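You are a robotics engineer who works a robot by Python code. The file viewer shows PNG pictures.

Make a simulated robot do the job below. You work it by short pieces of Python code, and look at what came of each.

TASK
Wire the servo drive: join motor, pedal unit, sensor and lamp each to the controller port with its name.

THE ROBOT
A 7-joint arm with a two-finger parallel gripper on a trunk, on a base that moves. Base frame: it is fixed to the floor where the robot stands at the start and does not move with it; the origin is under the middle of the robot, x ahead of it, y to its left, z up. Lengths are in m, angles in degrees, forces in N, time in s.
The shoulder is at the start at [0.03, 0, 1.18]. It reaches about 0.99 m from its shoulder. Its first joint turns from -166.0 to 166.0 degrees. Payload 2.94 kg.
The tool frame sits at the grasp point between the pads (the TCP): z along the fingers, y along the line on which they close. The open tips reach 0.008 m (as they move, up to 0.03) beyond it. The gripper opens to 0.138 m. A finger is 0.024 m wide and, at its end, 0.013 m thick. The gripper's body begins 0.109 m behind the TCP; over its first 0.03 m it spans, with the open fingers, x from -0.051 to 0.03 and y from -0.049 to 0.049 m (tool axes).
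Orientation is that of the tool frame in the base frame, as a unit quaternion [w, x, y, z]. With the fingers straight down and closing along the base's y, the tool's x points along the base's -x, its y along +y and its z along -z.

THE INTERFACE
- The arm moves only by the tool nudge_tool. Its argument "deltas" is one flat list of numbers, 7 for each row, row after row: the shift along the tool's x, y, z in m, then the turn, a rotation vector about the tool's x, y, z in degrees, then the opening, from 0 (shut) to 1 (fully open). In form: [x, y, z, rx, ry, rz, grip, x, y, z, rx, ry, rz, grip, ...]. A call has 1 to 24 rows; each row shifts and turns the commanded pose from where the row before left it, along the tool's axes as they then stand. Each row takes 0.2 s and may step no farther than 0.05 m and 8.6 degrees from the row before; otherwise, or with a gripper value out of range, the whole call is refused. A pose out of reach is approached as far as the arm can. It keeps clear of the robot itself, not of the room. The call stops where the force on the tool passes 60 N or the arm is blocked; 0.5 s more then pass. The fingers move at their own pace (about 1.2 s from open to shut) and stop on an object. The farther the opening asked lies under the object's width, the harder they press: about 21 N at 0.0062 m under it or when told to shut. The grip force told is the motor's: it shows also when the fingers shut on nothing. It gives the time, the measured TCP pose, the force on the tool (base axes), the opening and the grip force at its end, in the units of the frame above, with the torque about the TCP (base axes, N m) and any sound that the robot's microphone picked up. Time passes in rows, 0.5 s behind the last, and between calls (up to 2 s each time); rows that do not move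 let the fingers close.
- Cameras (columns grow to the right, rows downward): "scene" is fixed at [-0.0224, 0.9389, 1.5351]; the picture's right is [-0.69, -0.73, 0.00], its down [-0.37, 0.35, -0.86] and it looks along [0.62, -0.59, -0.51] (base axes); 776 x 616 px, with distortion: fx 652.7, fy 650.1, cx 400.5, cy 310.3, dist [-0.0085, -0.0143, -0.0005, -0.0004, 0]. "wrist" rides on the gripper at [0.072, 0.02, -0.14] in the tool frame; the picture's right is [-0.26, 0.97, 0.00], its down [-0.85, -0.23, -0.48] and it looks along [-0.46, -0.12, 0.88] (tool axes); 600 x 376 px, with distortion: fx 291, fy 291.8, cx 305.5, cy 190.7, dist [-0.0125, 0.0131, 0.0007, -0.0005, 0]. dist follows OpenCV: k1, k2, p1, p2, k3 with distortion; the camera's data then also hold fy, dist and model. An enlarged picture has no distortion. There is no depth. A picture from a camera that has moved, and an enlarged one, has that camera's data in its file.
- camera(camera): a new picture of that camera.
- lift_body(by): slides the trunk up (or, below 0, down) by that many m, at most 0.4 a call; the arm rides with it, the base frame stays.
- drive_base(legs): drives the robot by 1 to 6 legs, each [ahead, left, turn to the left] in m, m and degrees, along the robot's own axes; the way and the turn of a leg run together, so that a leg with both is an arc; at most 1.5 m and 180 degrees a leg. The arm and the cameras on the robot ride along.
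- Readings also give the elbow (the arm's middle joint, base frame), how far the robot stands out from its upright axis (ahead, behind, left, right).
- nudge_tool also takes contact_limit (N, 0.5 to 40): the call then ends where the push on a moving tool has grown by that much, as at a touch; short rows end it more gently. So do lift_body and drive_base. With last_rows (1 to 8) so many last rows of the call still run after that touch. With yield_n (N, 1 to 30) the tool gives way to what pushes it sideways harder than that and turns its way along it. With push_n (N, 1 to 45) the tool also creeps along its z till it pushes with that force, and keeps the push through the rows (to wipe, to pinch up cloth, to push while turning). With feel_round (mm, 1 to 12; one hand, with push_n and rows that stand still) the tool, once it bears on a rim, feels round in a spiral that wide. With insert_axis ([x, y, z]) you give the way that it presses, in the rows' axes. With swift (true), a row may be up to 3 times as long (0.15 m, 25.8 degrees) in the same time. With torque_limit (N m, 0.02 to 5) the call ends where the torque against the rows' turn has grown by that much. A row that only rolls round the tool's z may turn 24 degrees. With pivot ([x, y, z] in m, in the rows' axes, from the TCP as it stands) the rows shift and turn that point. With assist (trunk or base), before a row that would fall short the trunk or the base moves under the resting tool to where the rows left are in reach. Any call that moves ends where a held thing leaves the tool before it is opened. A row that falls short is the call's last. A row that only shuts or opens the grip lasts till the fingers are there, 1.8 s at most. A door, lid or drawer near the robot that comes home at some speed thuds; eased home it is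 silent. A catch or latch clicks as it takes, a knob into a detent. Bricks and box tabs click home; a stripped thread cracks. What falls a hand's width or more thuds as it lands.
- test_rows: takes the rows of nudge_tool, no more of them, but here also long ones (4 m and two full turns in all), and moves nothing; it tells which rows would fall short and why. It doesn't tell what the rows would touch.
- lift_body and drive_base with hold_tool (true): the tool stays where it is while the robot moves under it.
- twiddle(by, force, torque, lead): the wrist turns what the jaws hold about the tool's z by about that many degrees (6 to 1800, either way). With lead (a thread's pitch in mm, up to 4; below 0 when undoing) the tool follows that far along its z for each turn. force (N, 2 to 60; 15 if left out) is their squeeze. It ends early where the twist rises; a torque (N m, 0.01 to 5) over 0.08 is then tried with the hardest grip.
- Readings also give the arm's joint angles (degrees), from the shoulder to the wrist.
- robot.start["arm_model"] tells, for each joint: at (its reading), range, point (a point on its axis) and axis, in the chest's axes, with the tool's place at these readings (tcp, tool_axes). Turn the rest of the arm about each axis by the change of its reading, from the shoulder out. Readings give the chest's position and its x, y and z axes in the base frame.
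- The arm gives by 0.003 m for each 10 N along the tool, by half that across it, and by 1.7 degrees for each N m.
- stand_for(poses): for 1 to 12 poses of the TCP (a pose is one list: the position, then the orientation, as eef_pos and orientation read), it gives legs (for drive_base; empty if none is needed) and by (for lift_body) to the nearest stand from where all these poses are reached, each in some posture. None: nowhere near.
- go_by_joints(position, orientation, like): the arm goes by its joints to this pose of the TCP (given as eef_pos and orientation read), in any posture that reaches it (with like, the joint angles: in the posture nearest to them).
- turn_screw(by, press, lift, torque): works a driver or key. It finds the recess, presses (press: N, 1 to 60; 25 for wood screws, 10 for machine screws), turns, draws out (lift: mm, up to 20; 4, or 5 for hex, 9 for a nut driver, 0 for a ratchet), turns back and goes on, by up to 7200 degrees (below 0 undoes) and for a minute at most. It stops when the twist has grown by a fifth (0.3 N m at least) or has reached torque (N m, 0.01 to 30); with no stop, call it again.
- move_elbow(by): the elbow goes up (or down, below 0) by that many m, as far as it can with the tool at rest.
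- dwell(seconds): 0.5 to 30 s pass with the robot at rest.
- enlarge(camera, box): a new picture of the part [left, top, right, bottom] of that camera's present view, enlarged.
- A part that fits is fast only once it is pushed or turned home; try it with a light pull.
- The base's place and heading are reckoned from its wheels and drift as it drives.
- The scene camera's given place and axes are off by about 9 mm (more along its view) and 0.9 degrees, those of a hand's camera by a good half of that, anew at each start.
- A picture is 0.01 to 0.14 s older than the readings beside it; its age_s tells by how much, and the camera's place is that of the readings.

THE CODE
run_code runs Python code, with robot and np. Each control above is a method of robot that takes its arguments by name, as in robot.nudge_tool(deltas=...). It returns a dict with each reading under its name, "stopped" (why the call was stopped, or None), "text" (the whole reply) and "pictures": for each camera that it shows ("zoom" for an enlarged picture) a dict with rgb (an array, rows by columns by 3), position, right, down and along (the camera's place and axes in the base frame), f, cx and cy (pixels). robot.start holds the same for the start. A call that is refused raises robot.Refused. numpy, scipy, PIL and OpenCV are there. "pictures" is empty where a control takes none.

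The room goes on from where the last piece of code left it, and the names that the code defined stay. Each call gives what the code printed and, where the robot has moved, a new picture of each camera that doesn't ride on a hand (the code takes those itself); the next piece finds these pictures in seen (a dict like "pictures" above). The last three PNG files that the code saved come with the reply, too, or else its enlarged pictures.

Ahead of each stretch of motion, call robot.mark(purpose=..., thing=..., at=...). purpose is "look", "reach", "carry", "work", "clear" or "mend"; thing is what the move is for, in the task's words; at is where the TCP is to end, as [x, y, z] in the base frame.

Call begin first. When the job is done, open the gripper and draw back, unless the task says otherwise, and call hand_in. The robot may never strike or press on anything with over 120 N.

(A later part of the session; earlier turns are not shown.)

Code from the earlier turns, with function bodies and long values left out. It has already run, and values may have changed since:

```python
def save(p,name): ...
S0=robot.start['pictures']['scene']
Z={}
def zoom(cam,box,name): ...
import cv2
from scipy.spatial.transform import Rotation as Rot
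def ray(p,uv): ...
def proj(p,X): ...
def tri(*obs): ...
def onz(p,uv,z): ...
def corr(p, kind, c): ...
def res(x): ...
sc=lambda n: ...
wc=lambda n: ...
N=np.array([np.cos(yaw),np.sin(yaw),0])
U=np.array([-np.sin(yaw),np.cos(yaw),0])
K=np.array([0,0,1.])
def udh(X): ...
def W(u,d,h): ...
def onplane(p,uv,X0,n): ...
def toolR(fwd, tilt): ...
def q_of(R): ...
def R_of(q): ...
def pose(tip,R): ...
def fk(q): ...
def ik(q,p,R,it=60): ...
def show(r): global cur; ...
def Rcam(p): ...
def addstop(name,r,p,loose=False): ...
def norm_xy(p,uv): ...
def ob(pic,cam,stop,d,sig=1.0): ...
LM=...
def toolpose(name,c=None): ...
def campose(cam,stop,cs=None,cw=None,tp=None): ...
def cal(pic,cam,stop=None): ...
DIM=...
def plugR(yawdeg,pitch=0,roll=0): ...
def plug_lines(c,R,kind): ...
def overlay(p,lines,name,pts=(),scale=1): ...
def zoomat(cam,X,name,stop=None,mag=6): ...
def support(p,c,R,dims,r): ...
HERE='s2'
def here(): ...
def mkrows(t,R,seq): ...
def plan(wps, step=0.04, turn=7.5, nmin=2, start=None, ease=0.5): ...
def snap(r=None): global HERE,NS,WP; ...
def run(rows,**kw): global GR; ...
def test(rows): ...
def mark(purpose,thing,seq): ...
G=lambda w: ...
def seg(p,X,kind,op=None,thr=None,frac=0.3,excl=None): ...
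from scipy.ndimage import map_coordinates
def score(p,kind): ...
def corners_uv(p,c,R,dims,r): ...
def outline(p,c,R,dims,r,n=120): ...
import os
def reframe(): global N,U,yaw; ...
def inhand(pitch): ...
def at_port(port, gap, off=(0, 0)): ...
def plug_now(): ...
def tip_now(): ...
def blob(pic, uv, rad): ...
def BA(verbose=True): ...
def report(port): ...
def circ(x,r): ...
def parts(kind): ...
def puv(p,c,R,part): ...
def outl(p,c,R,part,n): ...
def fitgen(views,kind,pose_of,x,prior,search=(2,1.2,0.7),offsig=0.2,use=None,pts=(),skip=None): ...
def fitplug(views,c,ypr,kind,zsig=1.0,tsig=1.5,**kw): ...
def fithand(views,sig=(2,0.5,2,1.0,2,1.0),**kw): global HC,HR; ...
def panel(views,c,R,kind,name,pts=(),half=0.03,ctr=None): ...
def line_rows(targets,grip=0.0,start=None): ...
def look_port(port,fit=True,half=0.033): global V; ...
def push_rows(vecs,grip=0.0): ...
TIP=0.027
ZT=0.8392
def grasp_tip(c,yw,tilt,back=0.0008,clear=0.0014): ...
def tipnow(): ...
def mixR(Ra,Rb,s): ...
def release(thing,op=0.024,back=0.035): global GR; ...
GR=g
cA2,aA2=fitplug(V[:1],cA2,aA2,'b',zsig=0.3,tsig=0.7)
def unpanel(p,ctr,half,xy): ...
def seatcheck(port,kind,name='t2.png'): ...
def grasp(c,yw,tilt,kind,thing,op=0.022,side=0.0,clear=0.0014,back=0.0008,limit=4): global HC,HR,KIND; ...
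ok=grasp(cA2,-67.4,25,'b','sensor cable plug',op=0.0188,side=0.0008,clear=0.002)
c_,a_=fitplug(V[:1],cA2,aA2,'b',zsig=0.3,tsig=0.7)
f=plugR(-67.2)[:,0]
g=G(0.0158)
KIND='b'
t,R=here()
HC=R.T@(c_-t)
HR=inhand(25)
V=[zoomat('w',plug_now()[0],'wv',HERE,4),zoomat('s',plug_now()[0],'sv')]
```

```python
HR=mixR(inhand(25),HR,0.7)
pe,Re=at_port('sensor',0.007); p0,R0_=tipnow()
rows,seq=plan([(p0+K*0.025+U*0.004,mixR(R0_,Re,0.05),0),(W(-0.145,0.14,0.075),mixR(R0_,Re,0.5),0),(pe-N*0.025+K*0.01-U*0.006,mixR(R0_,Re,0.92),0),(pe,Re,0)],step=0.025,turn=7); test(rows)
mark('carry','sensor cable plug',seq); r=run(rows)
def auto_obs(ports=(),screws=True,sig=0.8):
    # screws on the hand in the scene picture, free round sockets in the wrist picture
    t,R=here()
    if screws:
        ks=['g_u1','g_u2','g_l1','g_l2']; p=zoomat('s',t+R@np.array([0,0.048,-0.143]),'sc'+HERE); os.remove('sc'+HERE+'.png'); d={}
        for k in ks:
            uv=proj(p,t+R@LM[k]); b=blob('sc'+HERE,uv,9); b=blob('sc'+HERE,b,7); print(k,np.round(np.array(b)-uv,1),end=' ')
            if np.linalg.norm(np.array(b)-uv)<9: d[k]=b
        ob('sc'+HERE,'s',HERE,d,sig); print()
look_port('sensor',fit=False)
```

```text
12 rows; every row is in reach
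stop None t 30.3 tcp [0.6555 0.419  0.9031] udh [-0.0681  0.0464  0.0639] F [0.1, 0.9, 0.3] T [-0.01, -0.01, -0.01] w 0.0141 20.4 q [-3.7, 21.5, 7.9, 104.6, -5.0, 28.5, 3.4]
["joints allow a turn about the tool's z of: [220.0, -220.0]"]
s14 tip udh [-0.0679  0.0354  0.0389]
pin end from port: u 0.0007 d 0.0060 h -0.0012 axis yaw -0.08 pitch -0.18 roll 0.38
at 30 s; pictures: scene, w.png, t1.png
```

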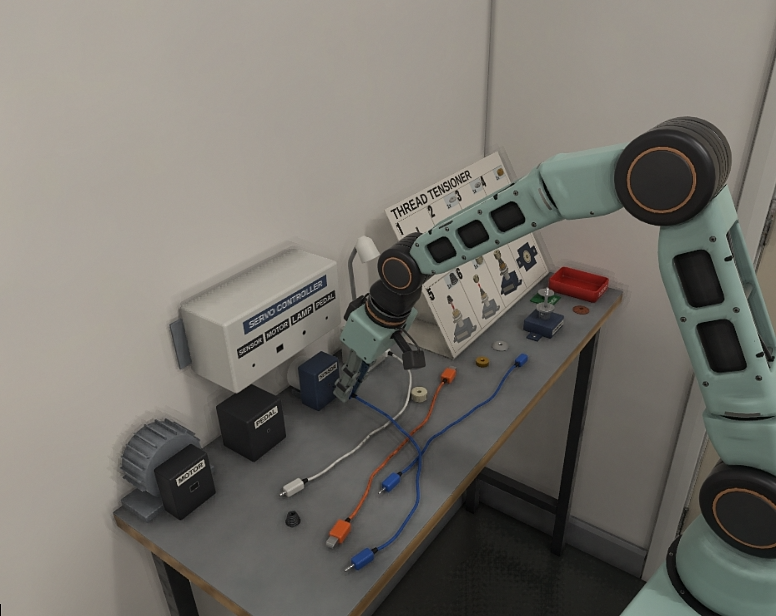

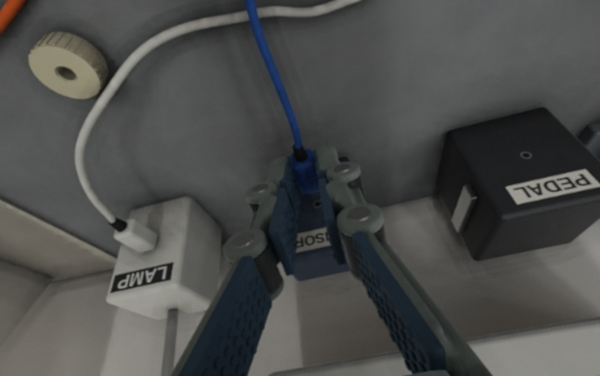

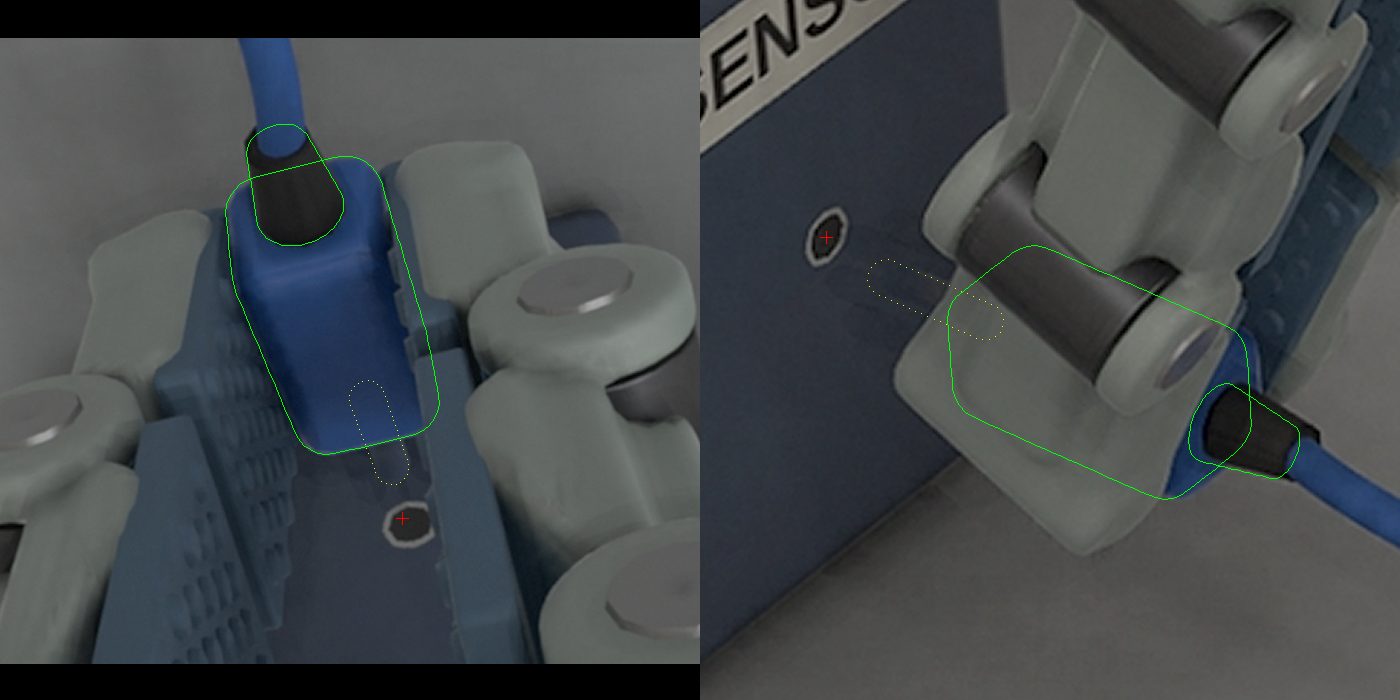

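```python
def ring(pic,uv,rad):
    # centre of a socket's dark middle inside its light ring
    g=cv2.GaussianBlur(Z[pic]['rgb'].astype(np.float32).mean(2),(0,0),0.7);c=np.array(uv,float)
    for it in range(3):
        an=np.linspace(0,2*np.pi,48,endpoint=False);ts=np.arange(2,rad*1.7,0.25)
        S=map_coordinates(g,[c[1]+np.outer(np.sin(an),ts),c[0]+np.outer(np.cos(an),ts)],order=1);dS=S[:,6:]-S[:,:-6];j=dS.argmax(1);w=dS.max(1)
        e=c+np.c_[np.cos(an),np.sin(an)]*ts[j+3][:,None];e=e[w>0.4*np.median(w)]
        (cx,cy),ax,_=cv2.fitEllipse(e.astype(np.float32));c=np.array([cx,cy])
    return c,ax
def port_obs(port,sig=0.9,uv=None):
    nm='p'+port+HERE;p=zoomat('w',LM[port],nm,HERE,5);os.remove(nm+'.png');u0=proj(p,LM[port]);mm=p['f']/((LM[port]-p['position'])@p['along'])*0.001
    c,ax=ring(nm,u0 if uv is None else uv,(3.2 if 'lamp' in port else 2.4)*mm);print(port,'seen-predicted mm',(c-u0)/mm,'size mm',np.array(ax)/mm);ob(nm,'w',HERE,{port:c},sig)
auto_obs(); port_obs('sensor'); port_obs('pedal')
SDL=BA(); look_port('sensor')
```

```text
g_u1 [4.8 0.5] g_u2 [5.3 0.7] g_l1 [5.  0.2] g_l2 [5.2 0.1] 
sensor seen-predicted mm [0.8992 0.5724] size mm [3.6127 4.6111]
pedal seen-predicted mm [1.1798 0.5212] size mm [3.2885 5.4398]
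rms 0.33 bad []
scene [-0.0023  0.0051  0.0057] [ 0.3681 -0.1665  1.08  ] wrist [-0.0022 -0.001   0.0052] [ 0.3303  0.5788 -0.0713]
this stop [-0.0003 -0.0007 -0.0003] [ 0.0111 -0.0044  0.0112]
fit n [(0, 'body', 62), (0, 'boot', 34), (1, 'boot', 34)] off [ 0.1509 -0.0395  0.0978 -0.0626] rms 0.42
in hand [0.0001 0.0003 0.0264] change [ 0.2509  0.3562 -0.3655 -0.4478  0.8848 -0.4428]
pin end from port: u 0.0005 d 0.0070 h -0.0019 axis yaw 0.54 pitch -1.06 roll 0.60
at 30 s; pictures: t1.png
```

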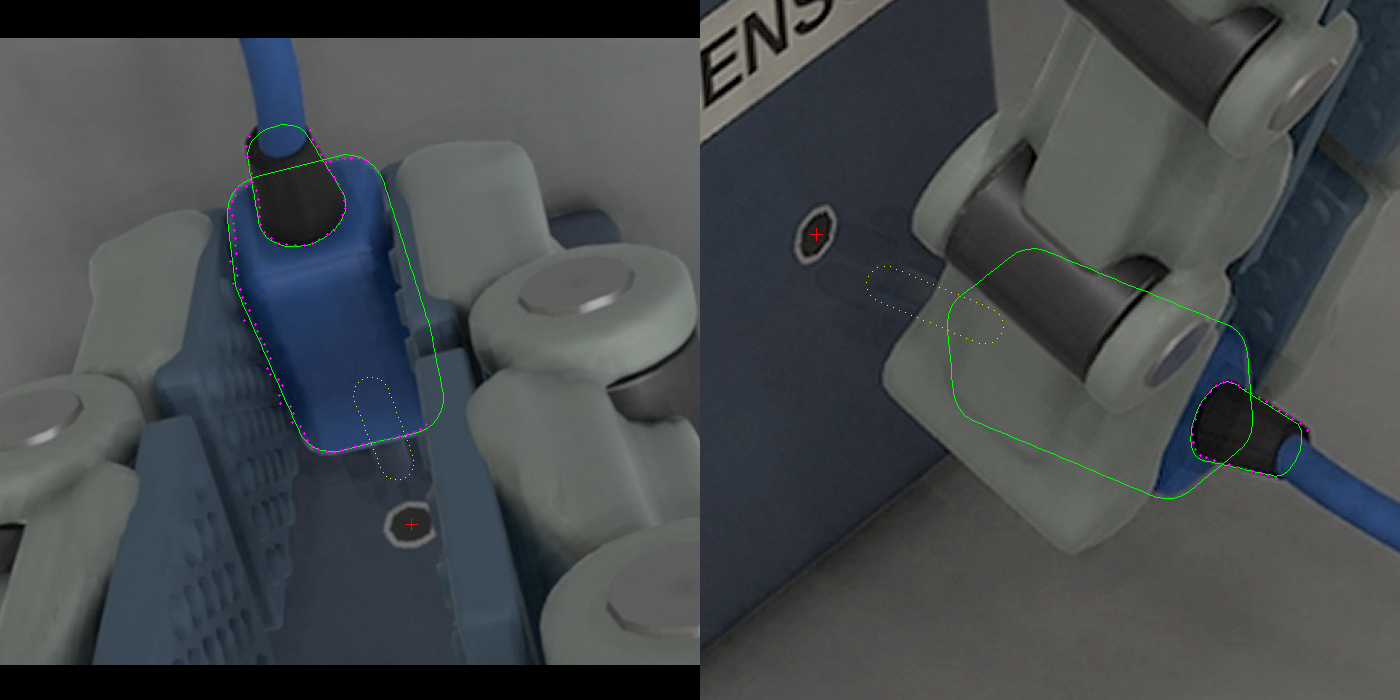

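```python
def fithand(views,sig=(2,0.2,2,0.3,1.5,0.3),**kw):
    global HC,HR
    t,R=here();c0=HC.copy();c0[1]=0.0001;R0_=inhand(np.degrees(np.arctan2(HR[2,0],-HR[0,0])))
    loc=lambda x:(c0+x[:3]/1000,Rot.from_rotvec(np.radians(x[3:])).as_matrix()@R0_)
    def po(x): c,Rl=loc(x); return t+R@c,R@Rl
    def skip(i,nm,p,e,nn):
        if nm=='body' and np.linalg.norm(p['position']-t)<0.3: return (np.abs(nn[:,0]) if KIND=='b' else nn[:,0])>0.6
        return np.zeros(len(e),bool)
    x=fitgen(views,KIND,po,np.zeros(6),lambda x:x/sig,skip=skip,**kw);HC,HR=loc(x);print('in hand',HC,'tilt',round(np.degrees(np.arctan2(HR[2,0],-HR[0,0])),2),'change',x)
def pinview(port,name='t2.png',half=0.014):
    ctr=(tip_now()+LM[port])/2+N*-0.002; vs=[zoomat('w',ctr,'wv2',HERE,6),zoomat('s',ctr,'sv2')]; os.remove('wv2.png');os.remove('sv2.png')
    for p in vs:
        uv=proj(p,tip_now());mm=p['f']/((ctr-p['position'])@p['along'])*0.001;h=int(4*mm);im=cv2.GaussianBlur(p['rgb'].astype(np.float32),(0,0),0.7)
        pa=im[max(int(uv[1])-h,0):int(uv[1])+h,max(int(uv[0])-h,0):int(uv[0])+h].reshape(-1,3);m=np.median(pa,0);s=np.median(np.abs(pa-m))*1.5+1
        p['rgb']=np.clip(100+(im-m)/s*28,0,255).astype(np.uint8)
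    c,R=plug_now();e=tip_now()-LM[port]
    panel(vs,c,R,KIND,name,pts=[LM[port],tip_now()+N*(-e@N)],half=half,ctr=ctr)
HR=inhand(25.8); look_port('sensor'); pinview('sensor')
```

```text
fit n [(0, 'body', 24), (0, 'boot', 34), (1, 'boot', 34)] off [ 0.1046 -0.0466  0.042  -0.0466] rms 0.31
in hand [0.0001 0.0002 0.0263] tilt 26.69 change [ 0.0253  0.0655 -0.0618  0.0117  0.8875  0.0193]
pin end from port: u 0.0002 d 0.0070 h -0.0018 axis yaw 0.19 pitch -0.93 roll 0.45
at 30 s; pictures: t1.png, t2.png
```

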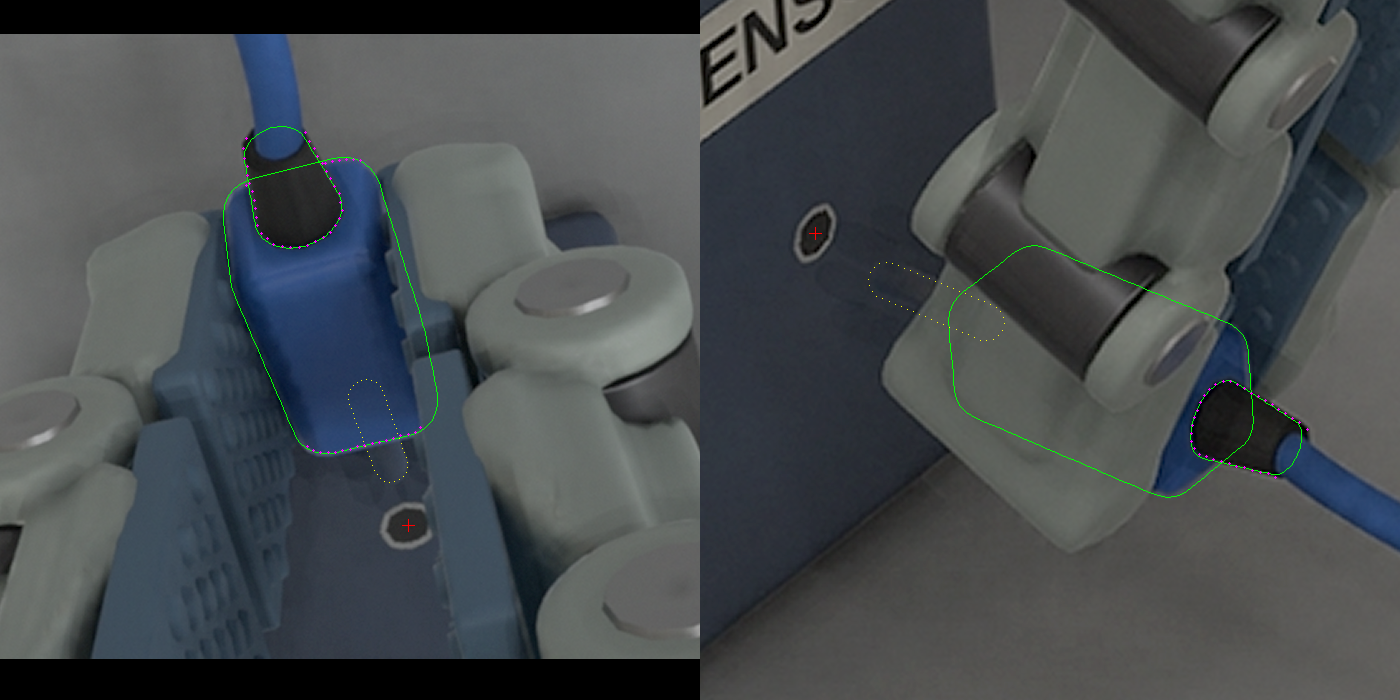

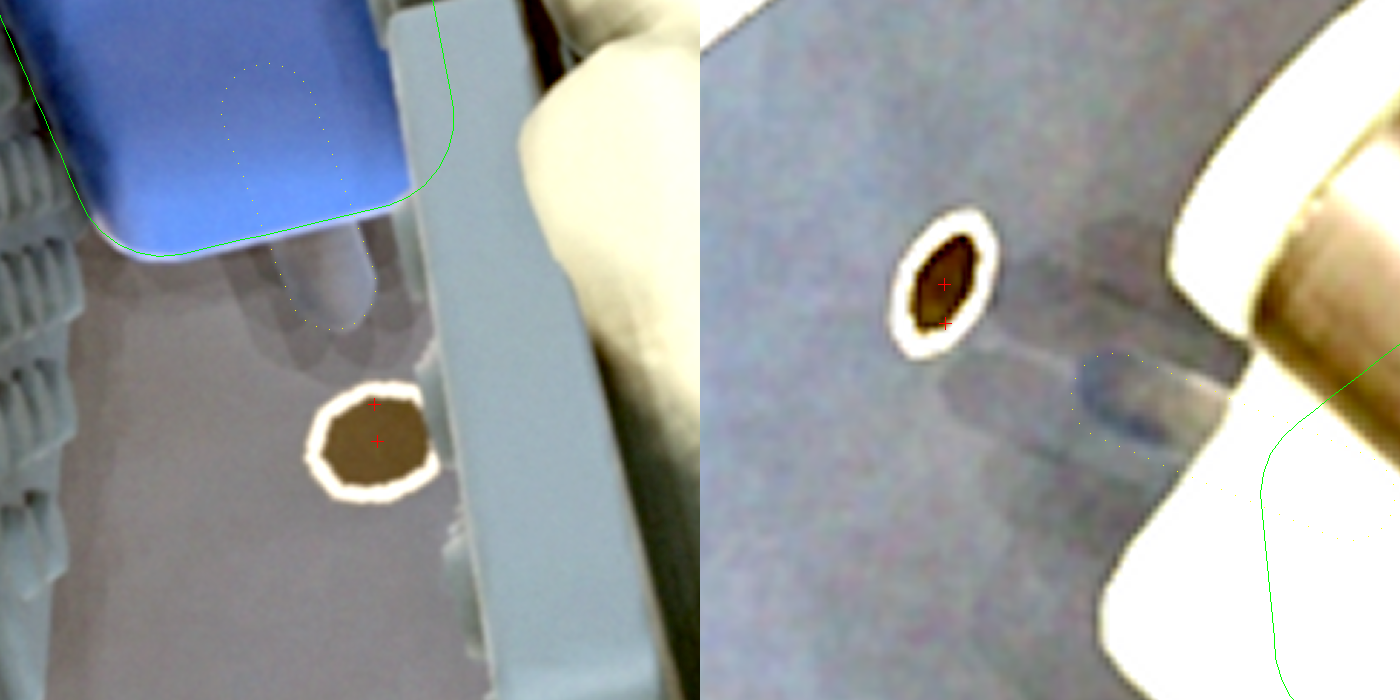

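```python
def feed(port,thing,depth,start=0.004):
    gaps=[start]+list(np.arange(start-0.0025,-depth-1e-6,-0.0025)); rows,seq=line_rows([at_port(port,g) for g in gaps])
    robot.mark(purpose='work',thing=thing,at=[float(a) for a in line_rows([at_port(port,-DIM[KIND]['pin'])])[1][0][0]])
    r=robot.nudge_tool(deltas=[float(a) for a in rows.ravel()],contact_limit=6); show(r); return r,gaps[-1],seq[-1][1]
def insert(port,thing,depth=0.004,over=0.0065,limit=22):
    r,g,R=feed(port,thing,depth)
    if r['stopped']:
        save(snap(r),'w.png'); report(port); return False
    left=DIM[KIND]['pin']+g+over; n=int(np.ceil(left/0.0018))
    r=run([list(R.T@N*left/n)+[0,0,0,0]]*n,contact_limit=limit); report(port); return True
HR=inhand(26.4)
insert('sensor','sensor cable plug into sensor',depth=0.006)
```

```text
stop None t 31.6 tcp [0.6649 0.4203 0.9037] udh [-0.0686  0.037   0.0645] F [-2.3, -0.6, -0.2] T [-0.05, 0.05, -0.03] w 0.0141 21.7 q [-5.2, 22.9, 6.9, 102.4, -6.5, 29.1, 4.8]
stop None t 33.8 tcp [0.675  0.4232 0.9039] udh [-0.0677  0.0265  0.0647] F [-8.5, -4.6, 1.2] T [-0.08, 0.11, -0.08] w 0.0141 20.9 q [-5.7, 24.4, 6.5, 99.9, -6.9, 30.2, 5.3]
["joints allow a turn about the tool's z of: [220.0, -220.0]", 'heard: snap']
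s15 tip udh [-0.0687  0.015   0.0398]
pin end from port: u -0.0001 d -0.0138 h -0.0005 axis yaw -0.12 pitch -0.55 roll -0.63
at 34 s; pictures: scene, w.png
```

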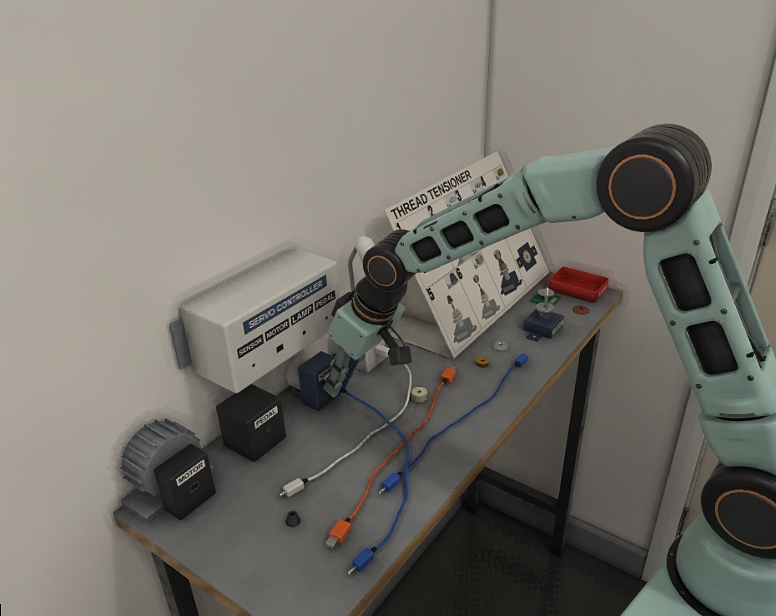

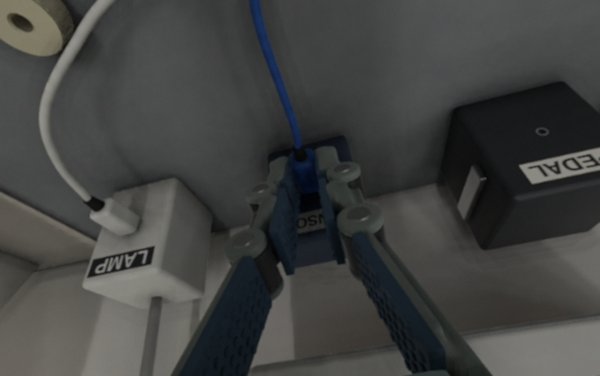

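```python
def pull(port,thing,back):
    robot.mark(purpose='work',thing=thing+', light pull',at=[float(a) for a in here()[0]])
    r=run(push_rows([-N*back*0.4,-N*back*0.35,-N*back*0.25,N*0,N*0,N*0])); report(port); return r
pull('sensor','sensor cable plug',0.008)
def find(kind,uv_tip,uv_boot,name='t1.png',**kw):
    S=dict(S0);o,R=campose('s',None);S['position']=o;S['right'],S['down'],S['along']=R.T
    a=onz(S,uv_tip,ZT+0.007);b=onz(S,uv_boot,ZT+0.007);f=(a-b)/np.linalg.norm(a-b);yw=np.degrees(np.arctan2(f[1],f[0]));c=b+f*0.022
    v=[zoomat('s',c,'sv')];os.remove('sv.png');c,a=fitplug(v,c,yw,kind,zsig=0.2,tsig=kw.pop('tsig',0.7),search=(4,2.5,1.2,0.7),**kw);panel(v,c,plugR(*a),kind,name,half=0.05);return c,a
cW1,aW1=find('w',(280,494),(305,481))
```

```text
stop None t 35.0 tcp [0.6747 0.4231 0.9034] udh [-0.0677  0.0268  0.0642] F [7.4, -1.2, -1.5] T [-0.04, -0.07, -0.06] w 0.0141 20.8 q [-5.6, 23.8, 6.5, 101.2, -6.8, 28.6, 5.3]
['mean force: [6.46, -1.22, -1.64]', "joints allow a turn about the tool's z of: [220.0, -220.0]"]
s16 tip udh [-0.0689  0.0146  0.0396]
pin end from port: u -0.0003 d -0.0142 h -0.0003 axis yaw 0.02 pitch 0.20 roll -0.63
fit n [(0, 'body', 103), (0, 'boot', 21)] off [0.0024 0.0004] rms 0.36
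plug [0.5805 0.5897 0.8462] udh [0.1137 0.0878 0.007 ] ypr [86.0272  0.0602 -0.1238]
at 35 s; pictures: scene, w.png, t1.png
```

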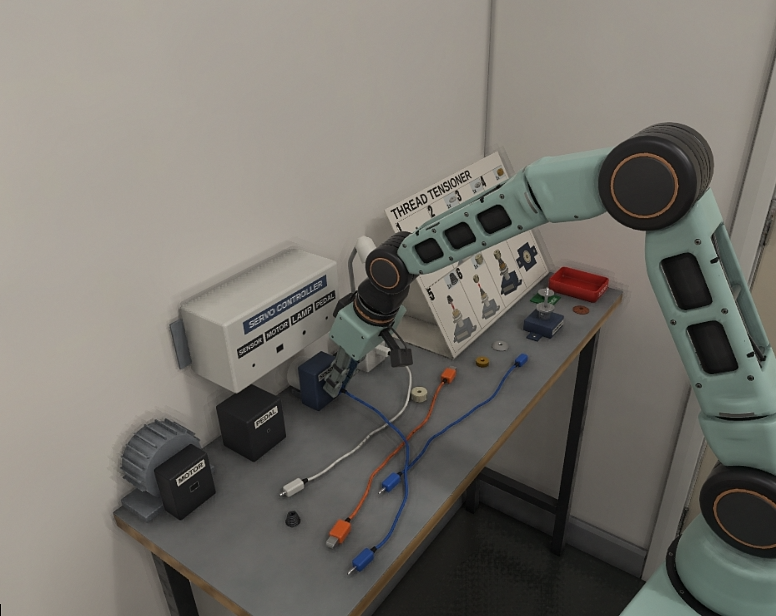

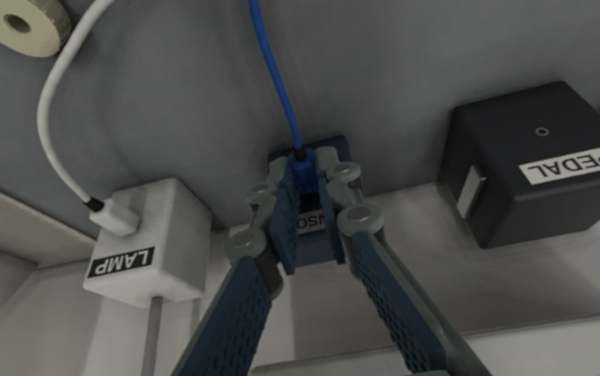

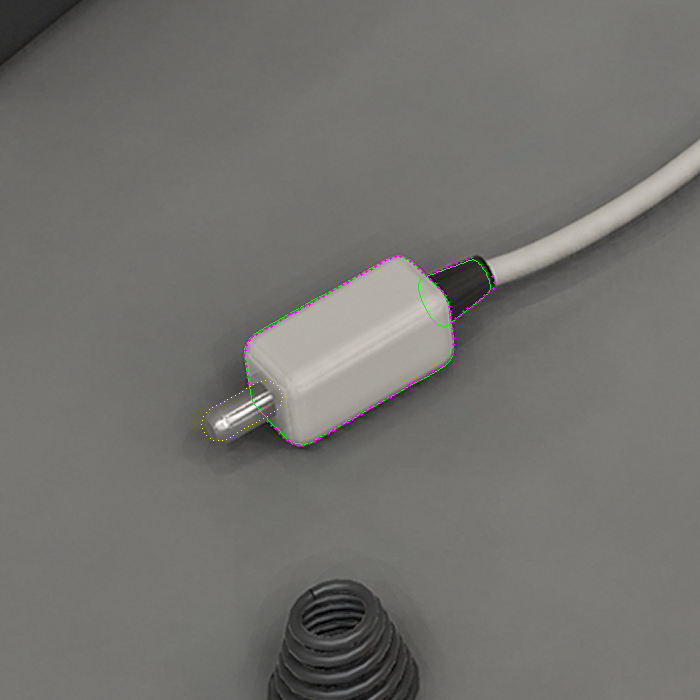

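```python
def leave_and_reach(thing_old,thing_new,c,yw,tilt,via,op=0.024,oprel=0.024,back=0.035):
    global GR
    pg,Rg=grasp_tip(c,yw,tilt); p0,Ra=tipnow(); g=G(op); gr=G(oprel); GR=gr
    pre=pg-Rg[:,2]*0.012+K*0.018
    rows,seq=plan([(p0-Ra[:,2]*back,Ra,gr)]+[(p,mixR(Ra,Rg,s),g) for p,s in via]+[(pre,Rg,g)],step=0.03)
    tr=robot.test_rows(deltas=[float(a) for a in rows[:24].ravel()])['text']; print(len(rows),tr)
    if 'every row is in reach' not in tr: return None
    robot.mark(purpose='clear',thing=thing_old,at=[float(a) for a in p0-Ra[:,2]*(back+TIP)])
    r=robot.nudge_tool(deltas=[0,0,0,0,0,0,gr]); show(r)
    mark('reach',thing_new,seq); return run(rows)
def refit(c,a,kind,half=0.04):
    global V
    V=[zoomat('w',c,'wv',HERE,4),zoomat('s',c,'sv')]; os.remove('sv.png'); os.remove('wv.png')
    c,a=fitplug(V[:1],c,a,kind,zsig=0.3,tsig=0.7,search=(3,2,1.2,0.7)); panel(V,c,plugR(*a),kind,'t1.png',half=half); return c,a
leave_and_reach('sensor cable plug','lamp cable, free plug',cW1,aW1[0],18,[(W(0.02,0.075,0.08),0.55)])
cW1,aW1=refit(cW1,aW1,'w'); seatcheck('sensor','b')
```

```text
12 every row is in reach
stop None t 36.0 tcp [0.6742 0.4224 0.9034] udh [-0.0683  0.0274  0.0642] F [-0.6, 0.2, 0.6] T [0.0, 0.03, -0.02] w 0.024 0.0 q [-5.6, 23.8, 6.5, 101.0, -6.8, 28.9, 5.2]
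stop None t 38.8 tcp [0.5738 0.578  0.8997] udh [0.1035 0.0966 0.0605] F [-0.8, 0.1, -0.1] T [-0.02, 0.01, 0.02] w 0.024 0.0 q [2.6, 31.9, 32.1, 91.1, -0.5, 52.6, -61.7]
["joints allow a turn about the tool's z of: [260.0, -150.0]"]
s17 tip udh [0.1113 0.0943 0.0351]
fit n [(0, 'body', 100), (0, 'boot', 27)] off [0.0027 0.0232] rms 0.19
plug [0.5789 0.5889 0.8462] udh [0.1132 0.0896 0.007 ] ypr [86.8459  0.4207 -0.2636]
fit n [(0, 'body', 0), (0, 'boot', 0)] off [0. 0.] rms 0.0
plug [0.6862 0.4246 0.8797] udh [-0.0685  0.0152  0.0405] ypr [10.8967  0.      0.    ]
off the seated place: u 0.0000 d -0.0000 h 0.0000
at 39 s; pictures: scene, w.png, t1.png, t2.png
```

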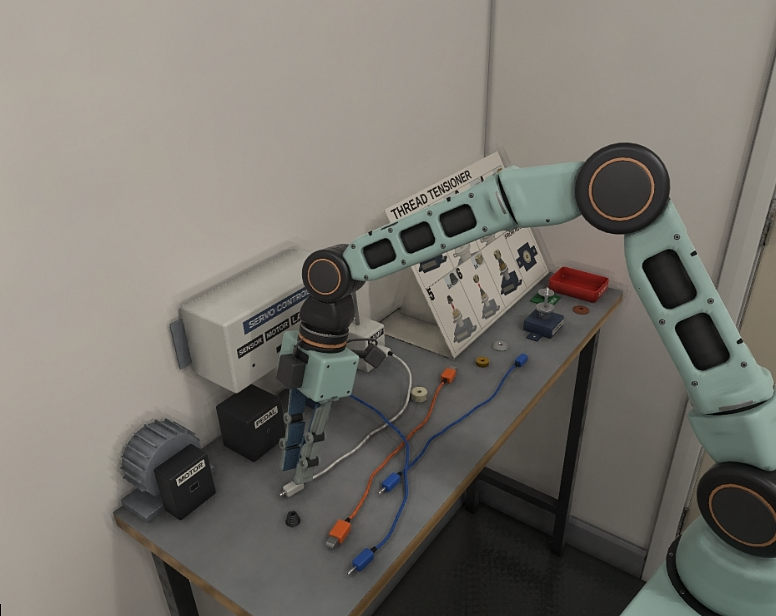

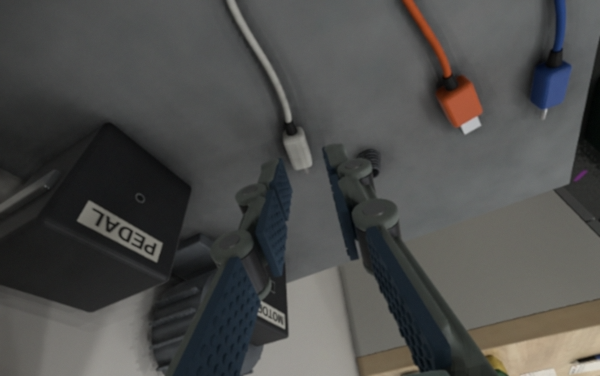

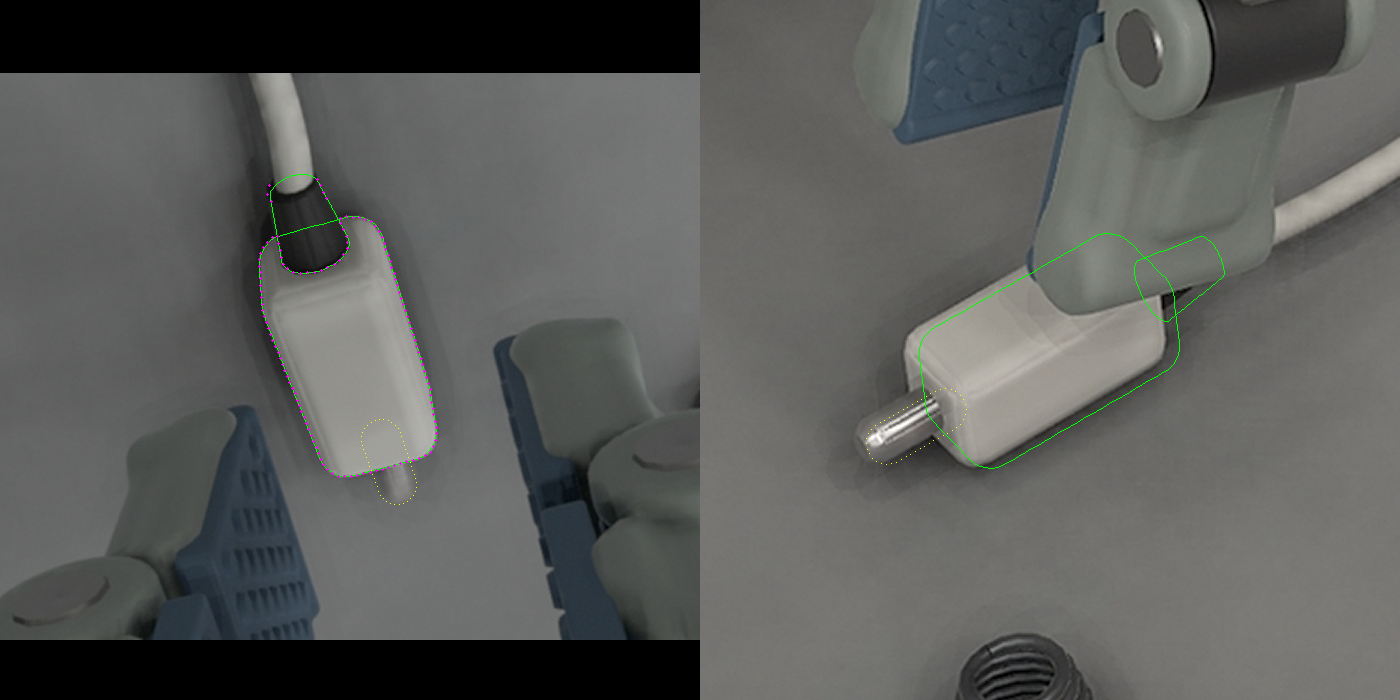

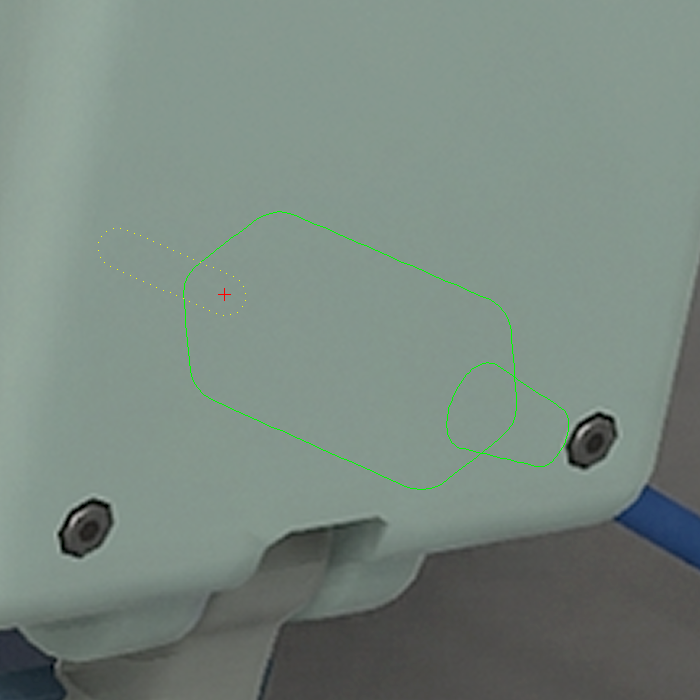

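```python
def held_view(half=0.035,both=False):
    global V
    V=[zoomat('w',plug_now()[0],'wv',HERE,4),zoomat('s',plug_now()[0],'sv')]; os.remove('sv.png'); os.remove('wv.png')
    fithand(V[:1],sig=(1,0.2,0.5,0.3,0.7,0.3)); panel(V,*plug_now(),KIND,'t1.png',half=half)
if grasp(cW1,86.5,18,'w','lamp cable, free plug',op=0.024,back=0.0012): held_view()
```

```text
stop None t 40.4 tcp [0.5793 0.5772 0.8715] udh [0.1016 0.0914 0.0323] F [-0.3, -0.2, 0.5] T [0.01, 0.02, -0.02] w 0.024 0.1 q [2.3, 34.6, 31.5, 91.9, -1.4, 49.4, -62.4]
stop None t 41.2 tcp [0.5789 0.5783 0.8726] udh [0.1028 0.0915 0.0334] F [-0.9, -0.2, 0.5] T [0.02, 0.0, -0.01] w 0.014 20.6 q [2.2, 34.5, 31.5, 92.0, -1.4, 49.3, -62.3]
['mean force: [-0.2, -0.13, -0.07]', "joints allow a turn about the tool's z of: [270.0, -150.0]"]
s18 tip udh [0.1109 0.0897 0.0074]
in hand [-0.0021  0.      0.028 ]
fit n [(0, 'body', 60), (0, 'boot', 24)] off [0.0863 0.039 ] rms 0.26
in hand [-0.0028  0.0002  0.0277] tilt 17.62 change [-0.7393  0.0787 -0.2698  0.0071 -0.3774 -0.0037]
at 41 s; pictures: scene, w.png, t1.png
```

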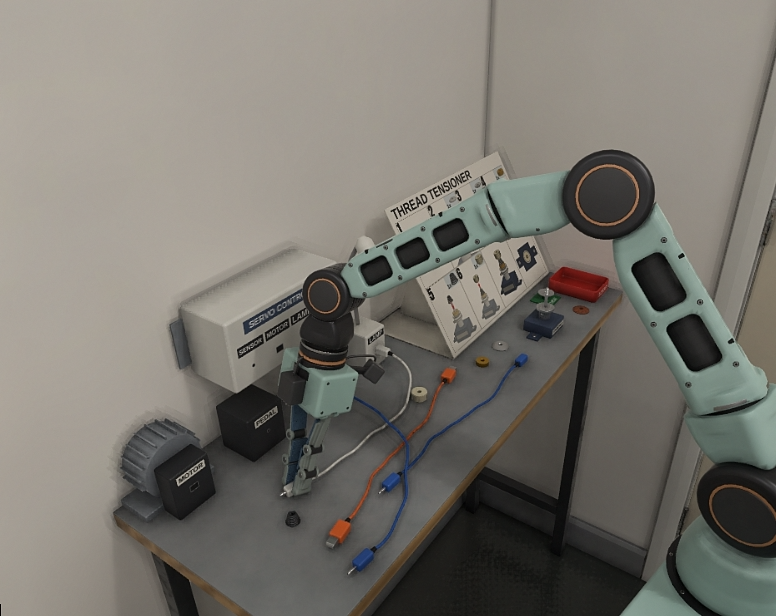

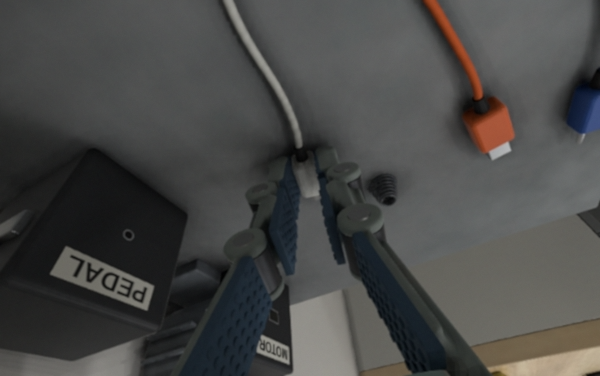

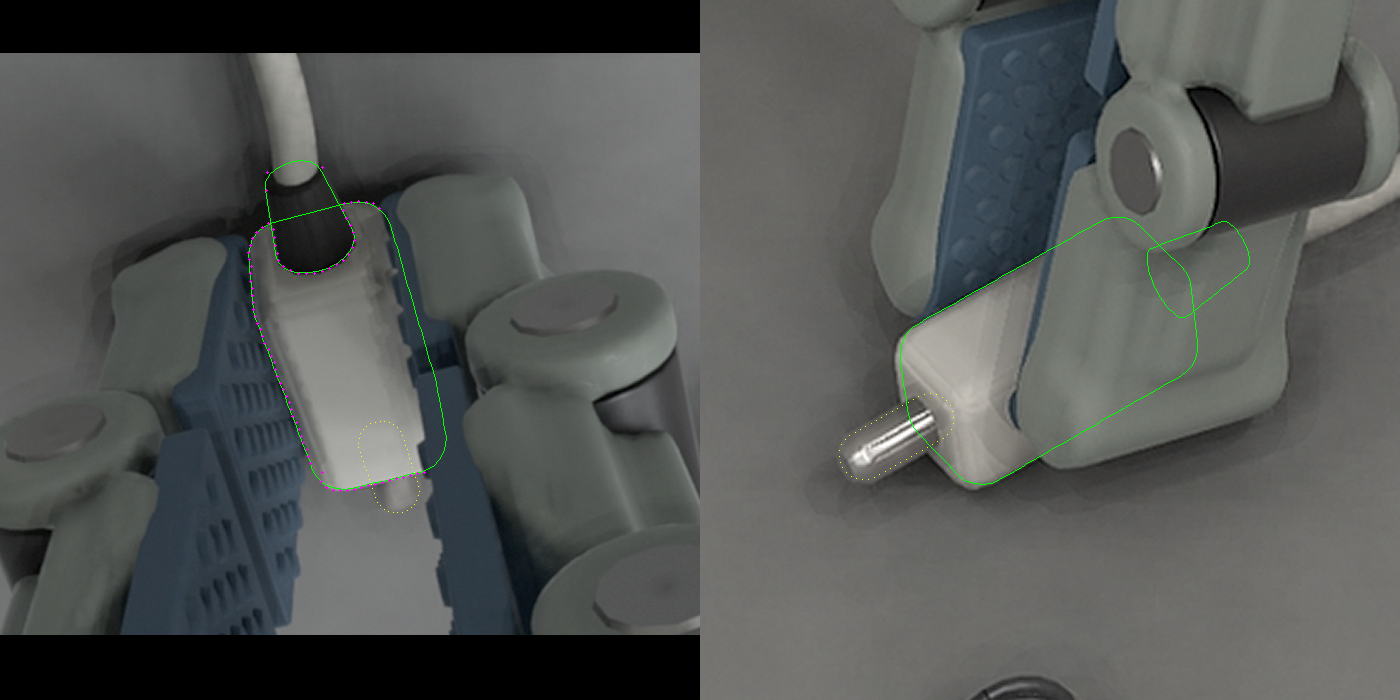

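```python
def carry(port,thing,via,gap=0.007,step=0.025):
    pe,Re=at_port(port,gap); p0,Ra=tipnow()
    rows,seq=plan([(p,mixR(Ra,Re,s),0) for p,s in via]+[(pe,Re,0)],step=step,turn=7)
    tr=robot.test_rows(deltas=[float(a) for a in rows[:24].ravel()])['text']; print(len(rows),tr)
    if 'every row is in reach' not in tr: return None
    mark('carry',thing,seq); return run(rows)
carry('clamp','lamp cable plug to controller port LAMP',[(W(0.102,0.092,0.035),0.08),(W(0.03,0.09,0.12),0.55),(W(-0.018,0.058,0.16),0.92)])
auto_obs(); port_obs('clamp'); port_obs('cpedal'); port_obs('csensor')
SDL=BA(); look_port('clamp'); pinview('clamp')
```

```text
12 every row is in reach
stop None t 44.1 tcp [0.6512 0.4634 1.0307] udh [-0.0237  0.0423  0.1915] F [0.5, 0.4, -0.3] T [-0.02, -0.03, 0.01] w 0.014 20.9 q [-6.3, 21.0, 12.6, 80.9, -7.5, 61.2, 9.1]
["joints allow a turn about the tool's z of: [170.0, -210.0]"]
s19 tip udh [-0.0241  0.0344  0.1664]
g_u1 [3.2 4.1] g_u2 [1.9 1.8] g_l1 [0.7 2.1] g_l2 [1.8 1.5] 
clamp seen-predicted mm [-0.186   0.6603] size mm [4.7764 6.4272]
cpedal seen-predicted mm [-0.1797  0.81  ] size mm [3.0897 4.6056]
csensor seen-predicted mm [-0.2045  0.3679] size mm [3.0222 5.1623]
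rms 0.37 bad []
scene [-0.0027  0.0052  0.0055] [ 0.3831 -0.1383  1.1192] wrist [-0.0022 -0.0011  0.0052] [ 0.312   0.5768 -0.0123]
this stop [-0.0003  0.     -0.0004] [ 0.0769 -0.0064 -0.0016]
fit n [(0, 'body', 53), (0, 'boot', 34), (1, 'boot', 33)] off [ 0.1019 -0.0778 -0.0049 -0.0724] rms 0.29
in hand [-0.0027  0.0002  0.0273] tilt 17.62 change [ 0.0632  0.0881 -0.3835  0.0299 -0.0047 -0.0744]
pin end from port: u 0.0009 d 0.0066 h 0.0007 axis yaw 0.21 pitch -0.03 roll -0.13
at 44 s; pictures: scene, w.png, t1.png, t2.png
```

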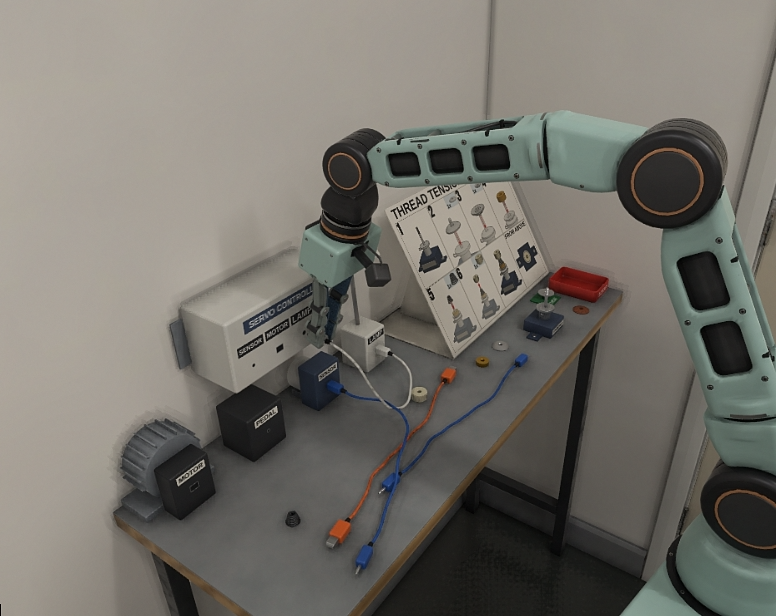

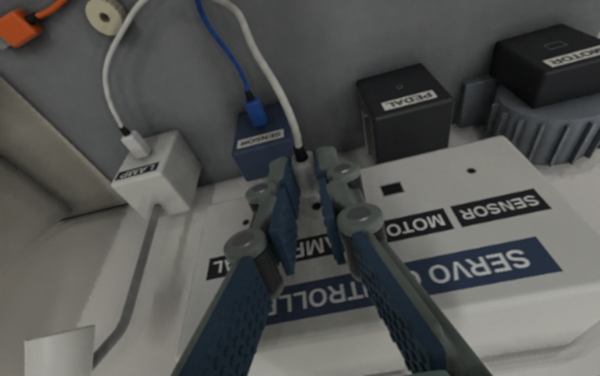

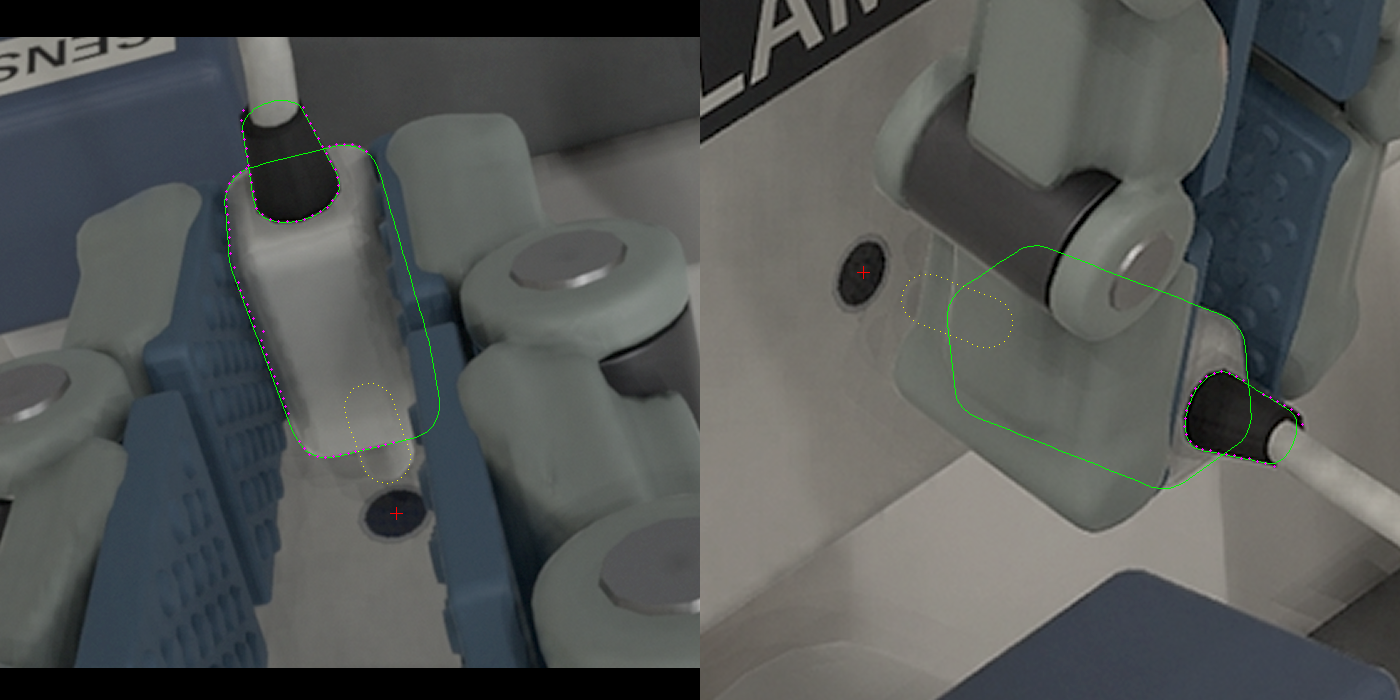

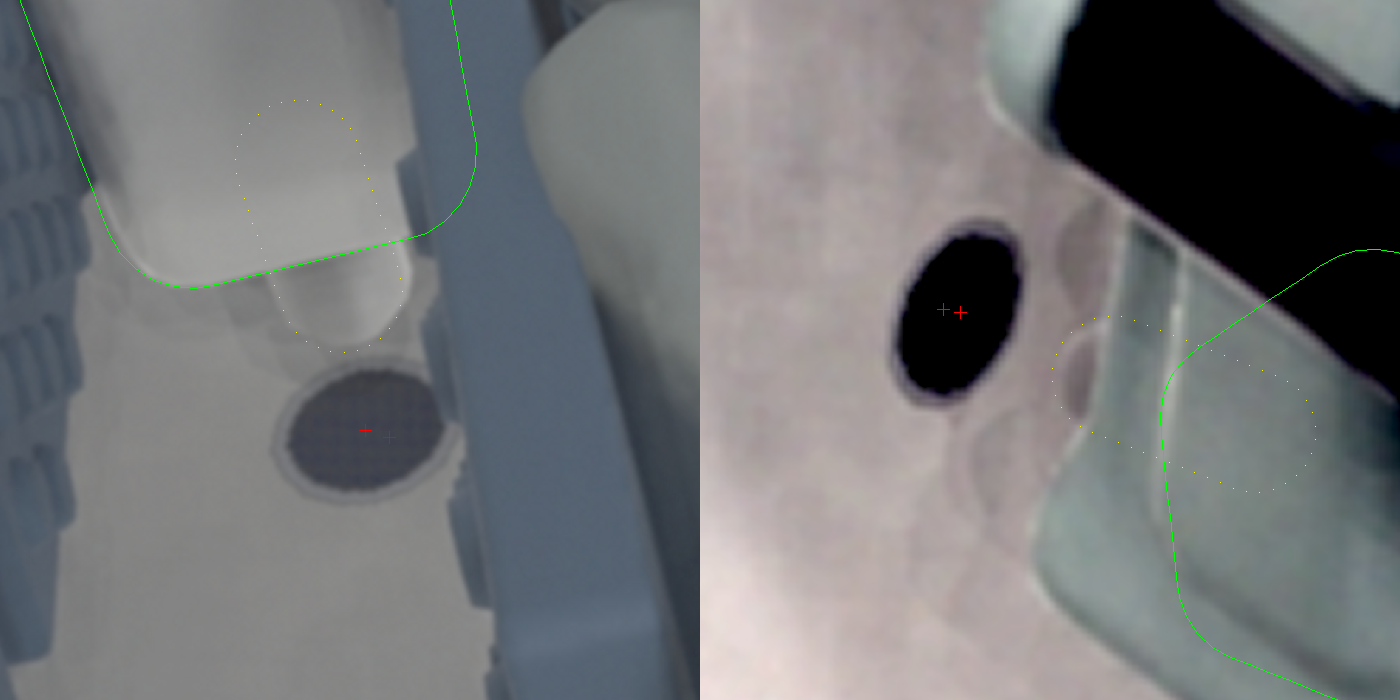

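```python
def check(port,thing):
    r=cur; F=-np.array(r['force'])@N; e=(tip_now()-LM[port])@N
    if 'snap' in r['text'] and e>DIM[KIND]['pin']-0.0015: return pull(port,thing,(F+3.5)/2100)
    print('NOT checked: force',F,'depth',e)
if insert('clamp','lamp cable plug into controller port LAMP',depth=0.0036,over=0.007): check('clamp','lamp cable plug')
_=zoom('scene',[300,380,450,590],'zz')
```

```text
stop None t 45.3 tcp [0.6599 0.4621 1.0308] udh [-0.0266  0.034   0.1916] F [-2.2, -0.1, 1.6] T [-0.03, 0.03, -0.02] w 0.014 20.9 q [-6.7, 22.6, 12.3, 78.8, -7.9, 61.8, 9.7]
stop None t 47.1 tcp [0.668  0.4655 1.0319] udh [-0.0248  0.0254  0.1927] F [-14.9, -2.6, 3.0] T [-0.05, 0.23, 0.03] w 0.014 20.8 q [-7.0, 24.9, 12.3, 75.3, -8.1, 63.8, 9.4]
["joints allow a turn about the tool's z of: [180.0, -200.0]", 'heard: snap']
s20 tip udh [-0.0242  0.0176  0.1664]
pin end from port: u 0.0005 d -0.0105 h 0.0007 axis yaw -0.27 pitch -0.69 roll -0.21
stop None t 48.4 tcp [0.6679 0.4659 1.0299] udh [-0.0244  0.0254  0.1907] F [3.8, 0.4, 1.9] T [0.06, -0.16, 0.03] w 0.014 21.0 q [-6.8, 23.4, 12.3, 77.7, -8.0, 61.6, 9.5]
['mean force: [4.3, 1.62, 1.24]', "joints allow a turn about the tool's z of: [180.0, -210.0]"]
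s21 tip udh [-0.0246  0.0177  0.165 ]
pin end from port: u 0.0000 d -0.0104 h -0.0001 axis yaw -0.27 pitch 0.49 roll -0.14
at 48 s; pictures: scene, w.png, zz.png
```

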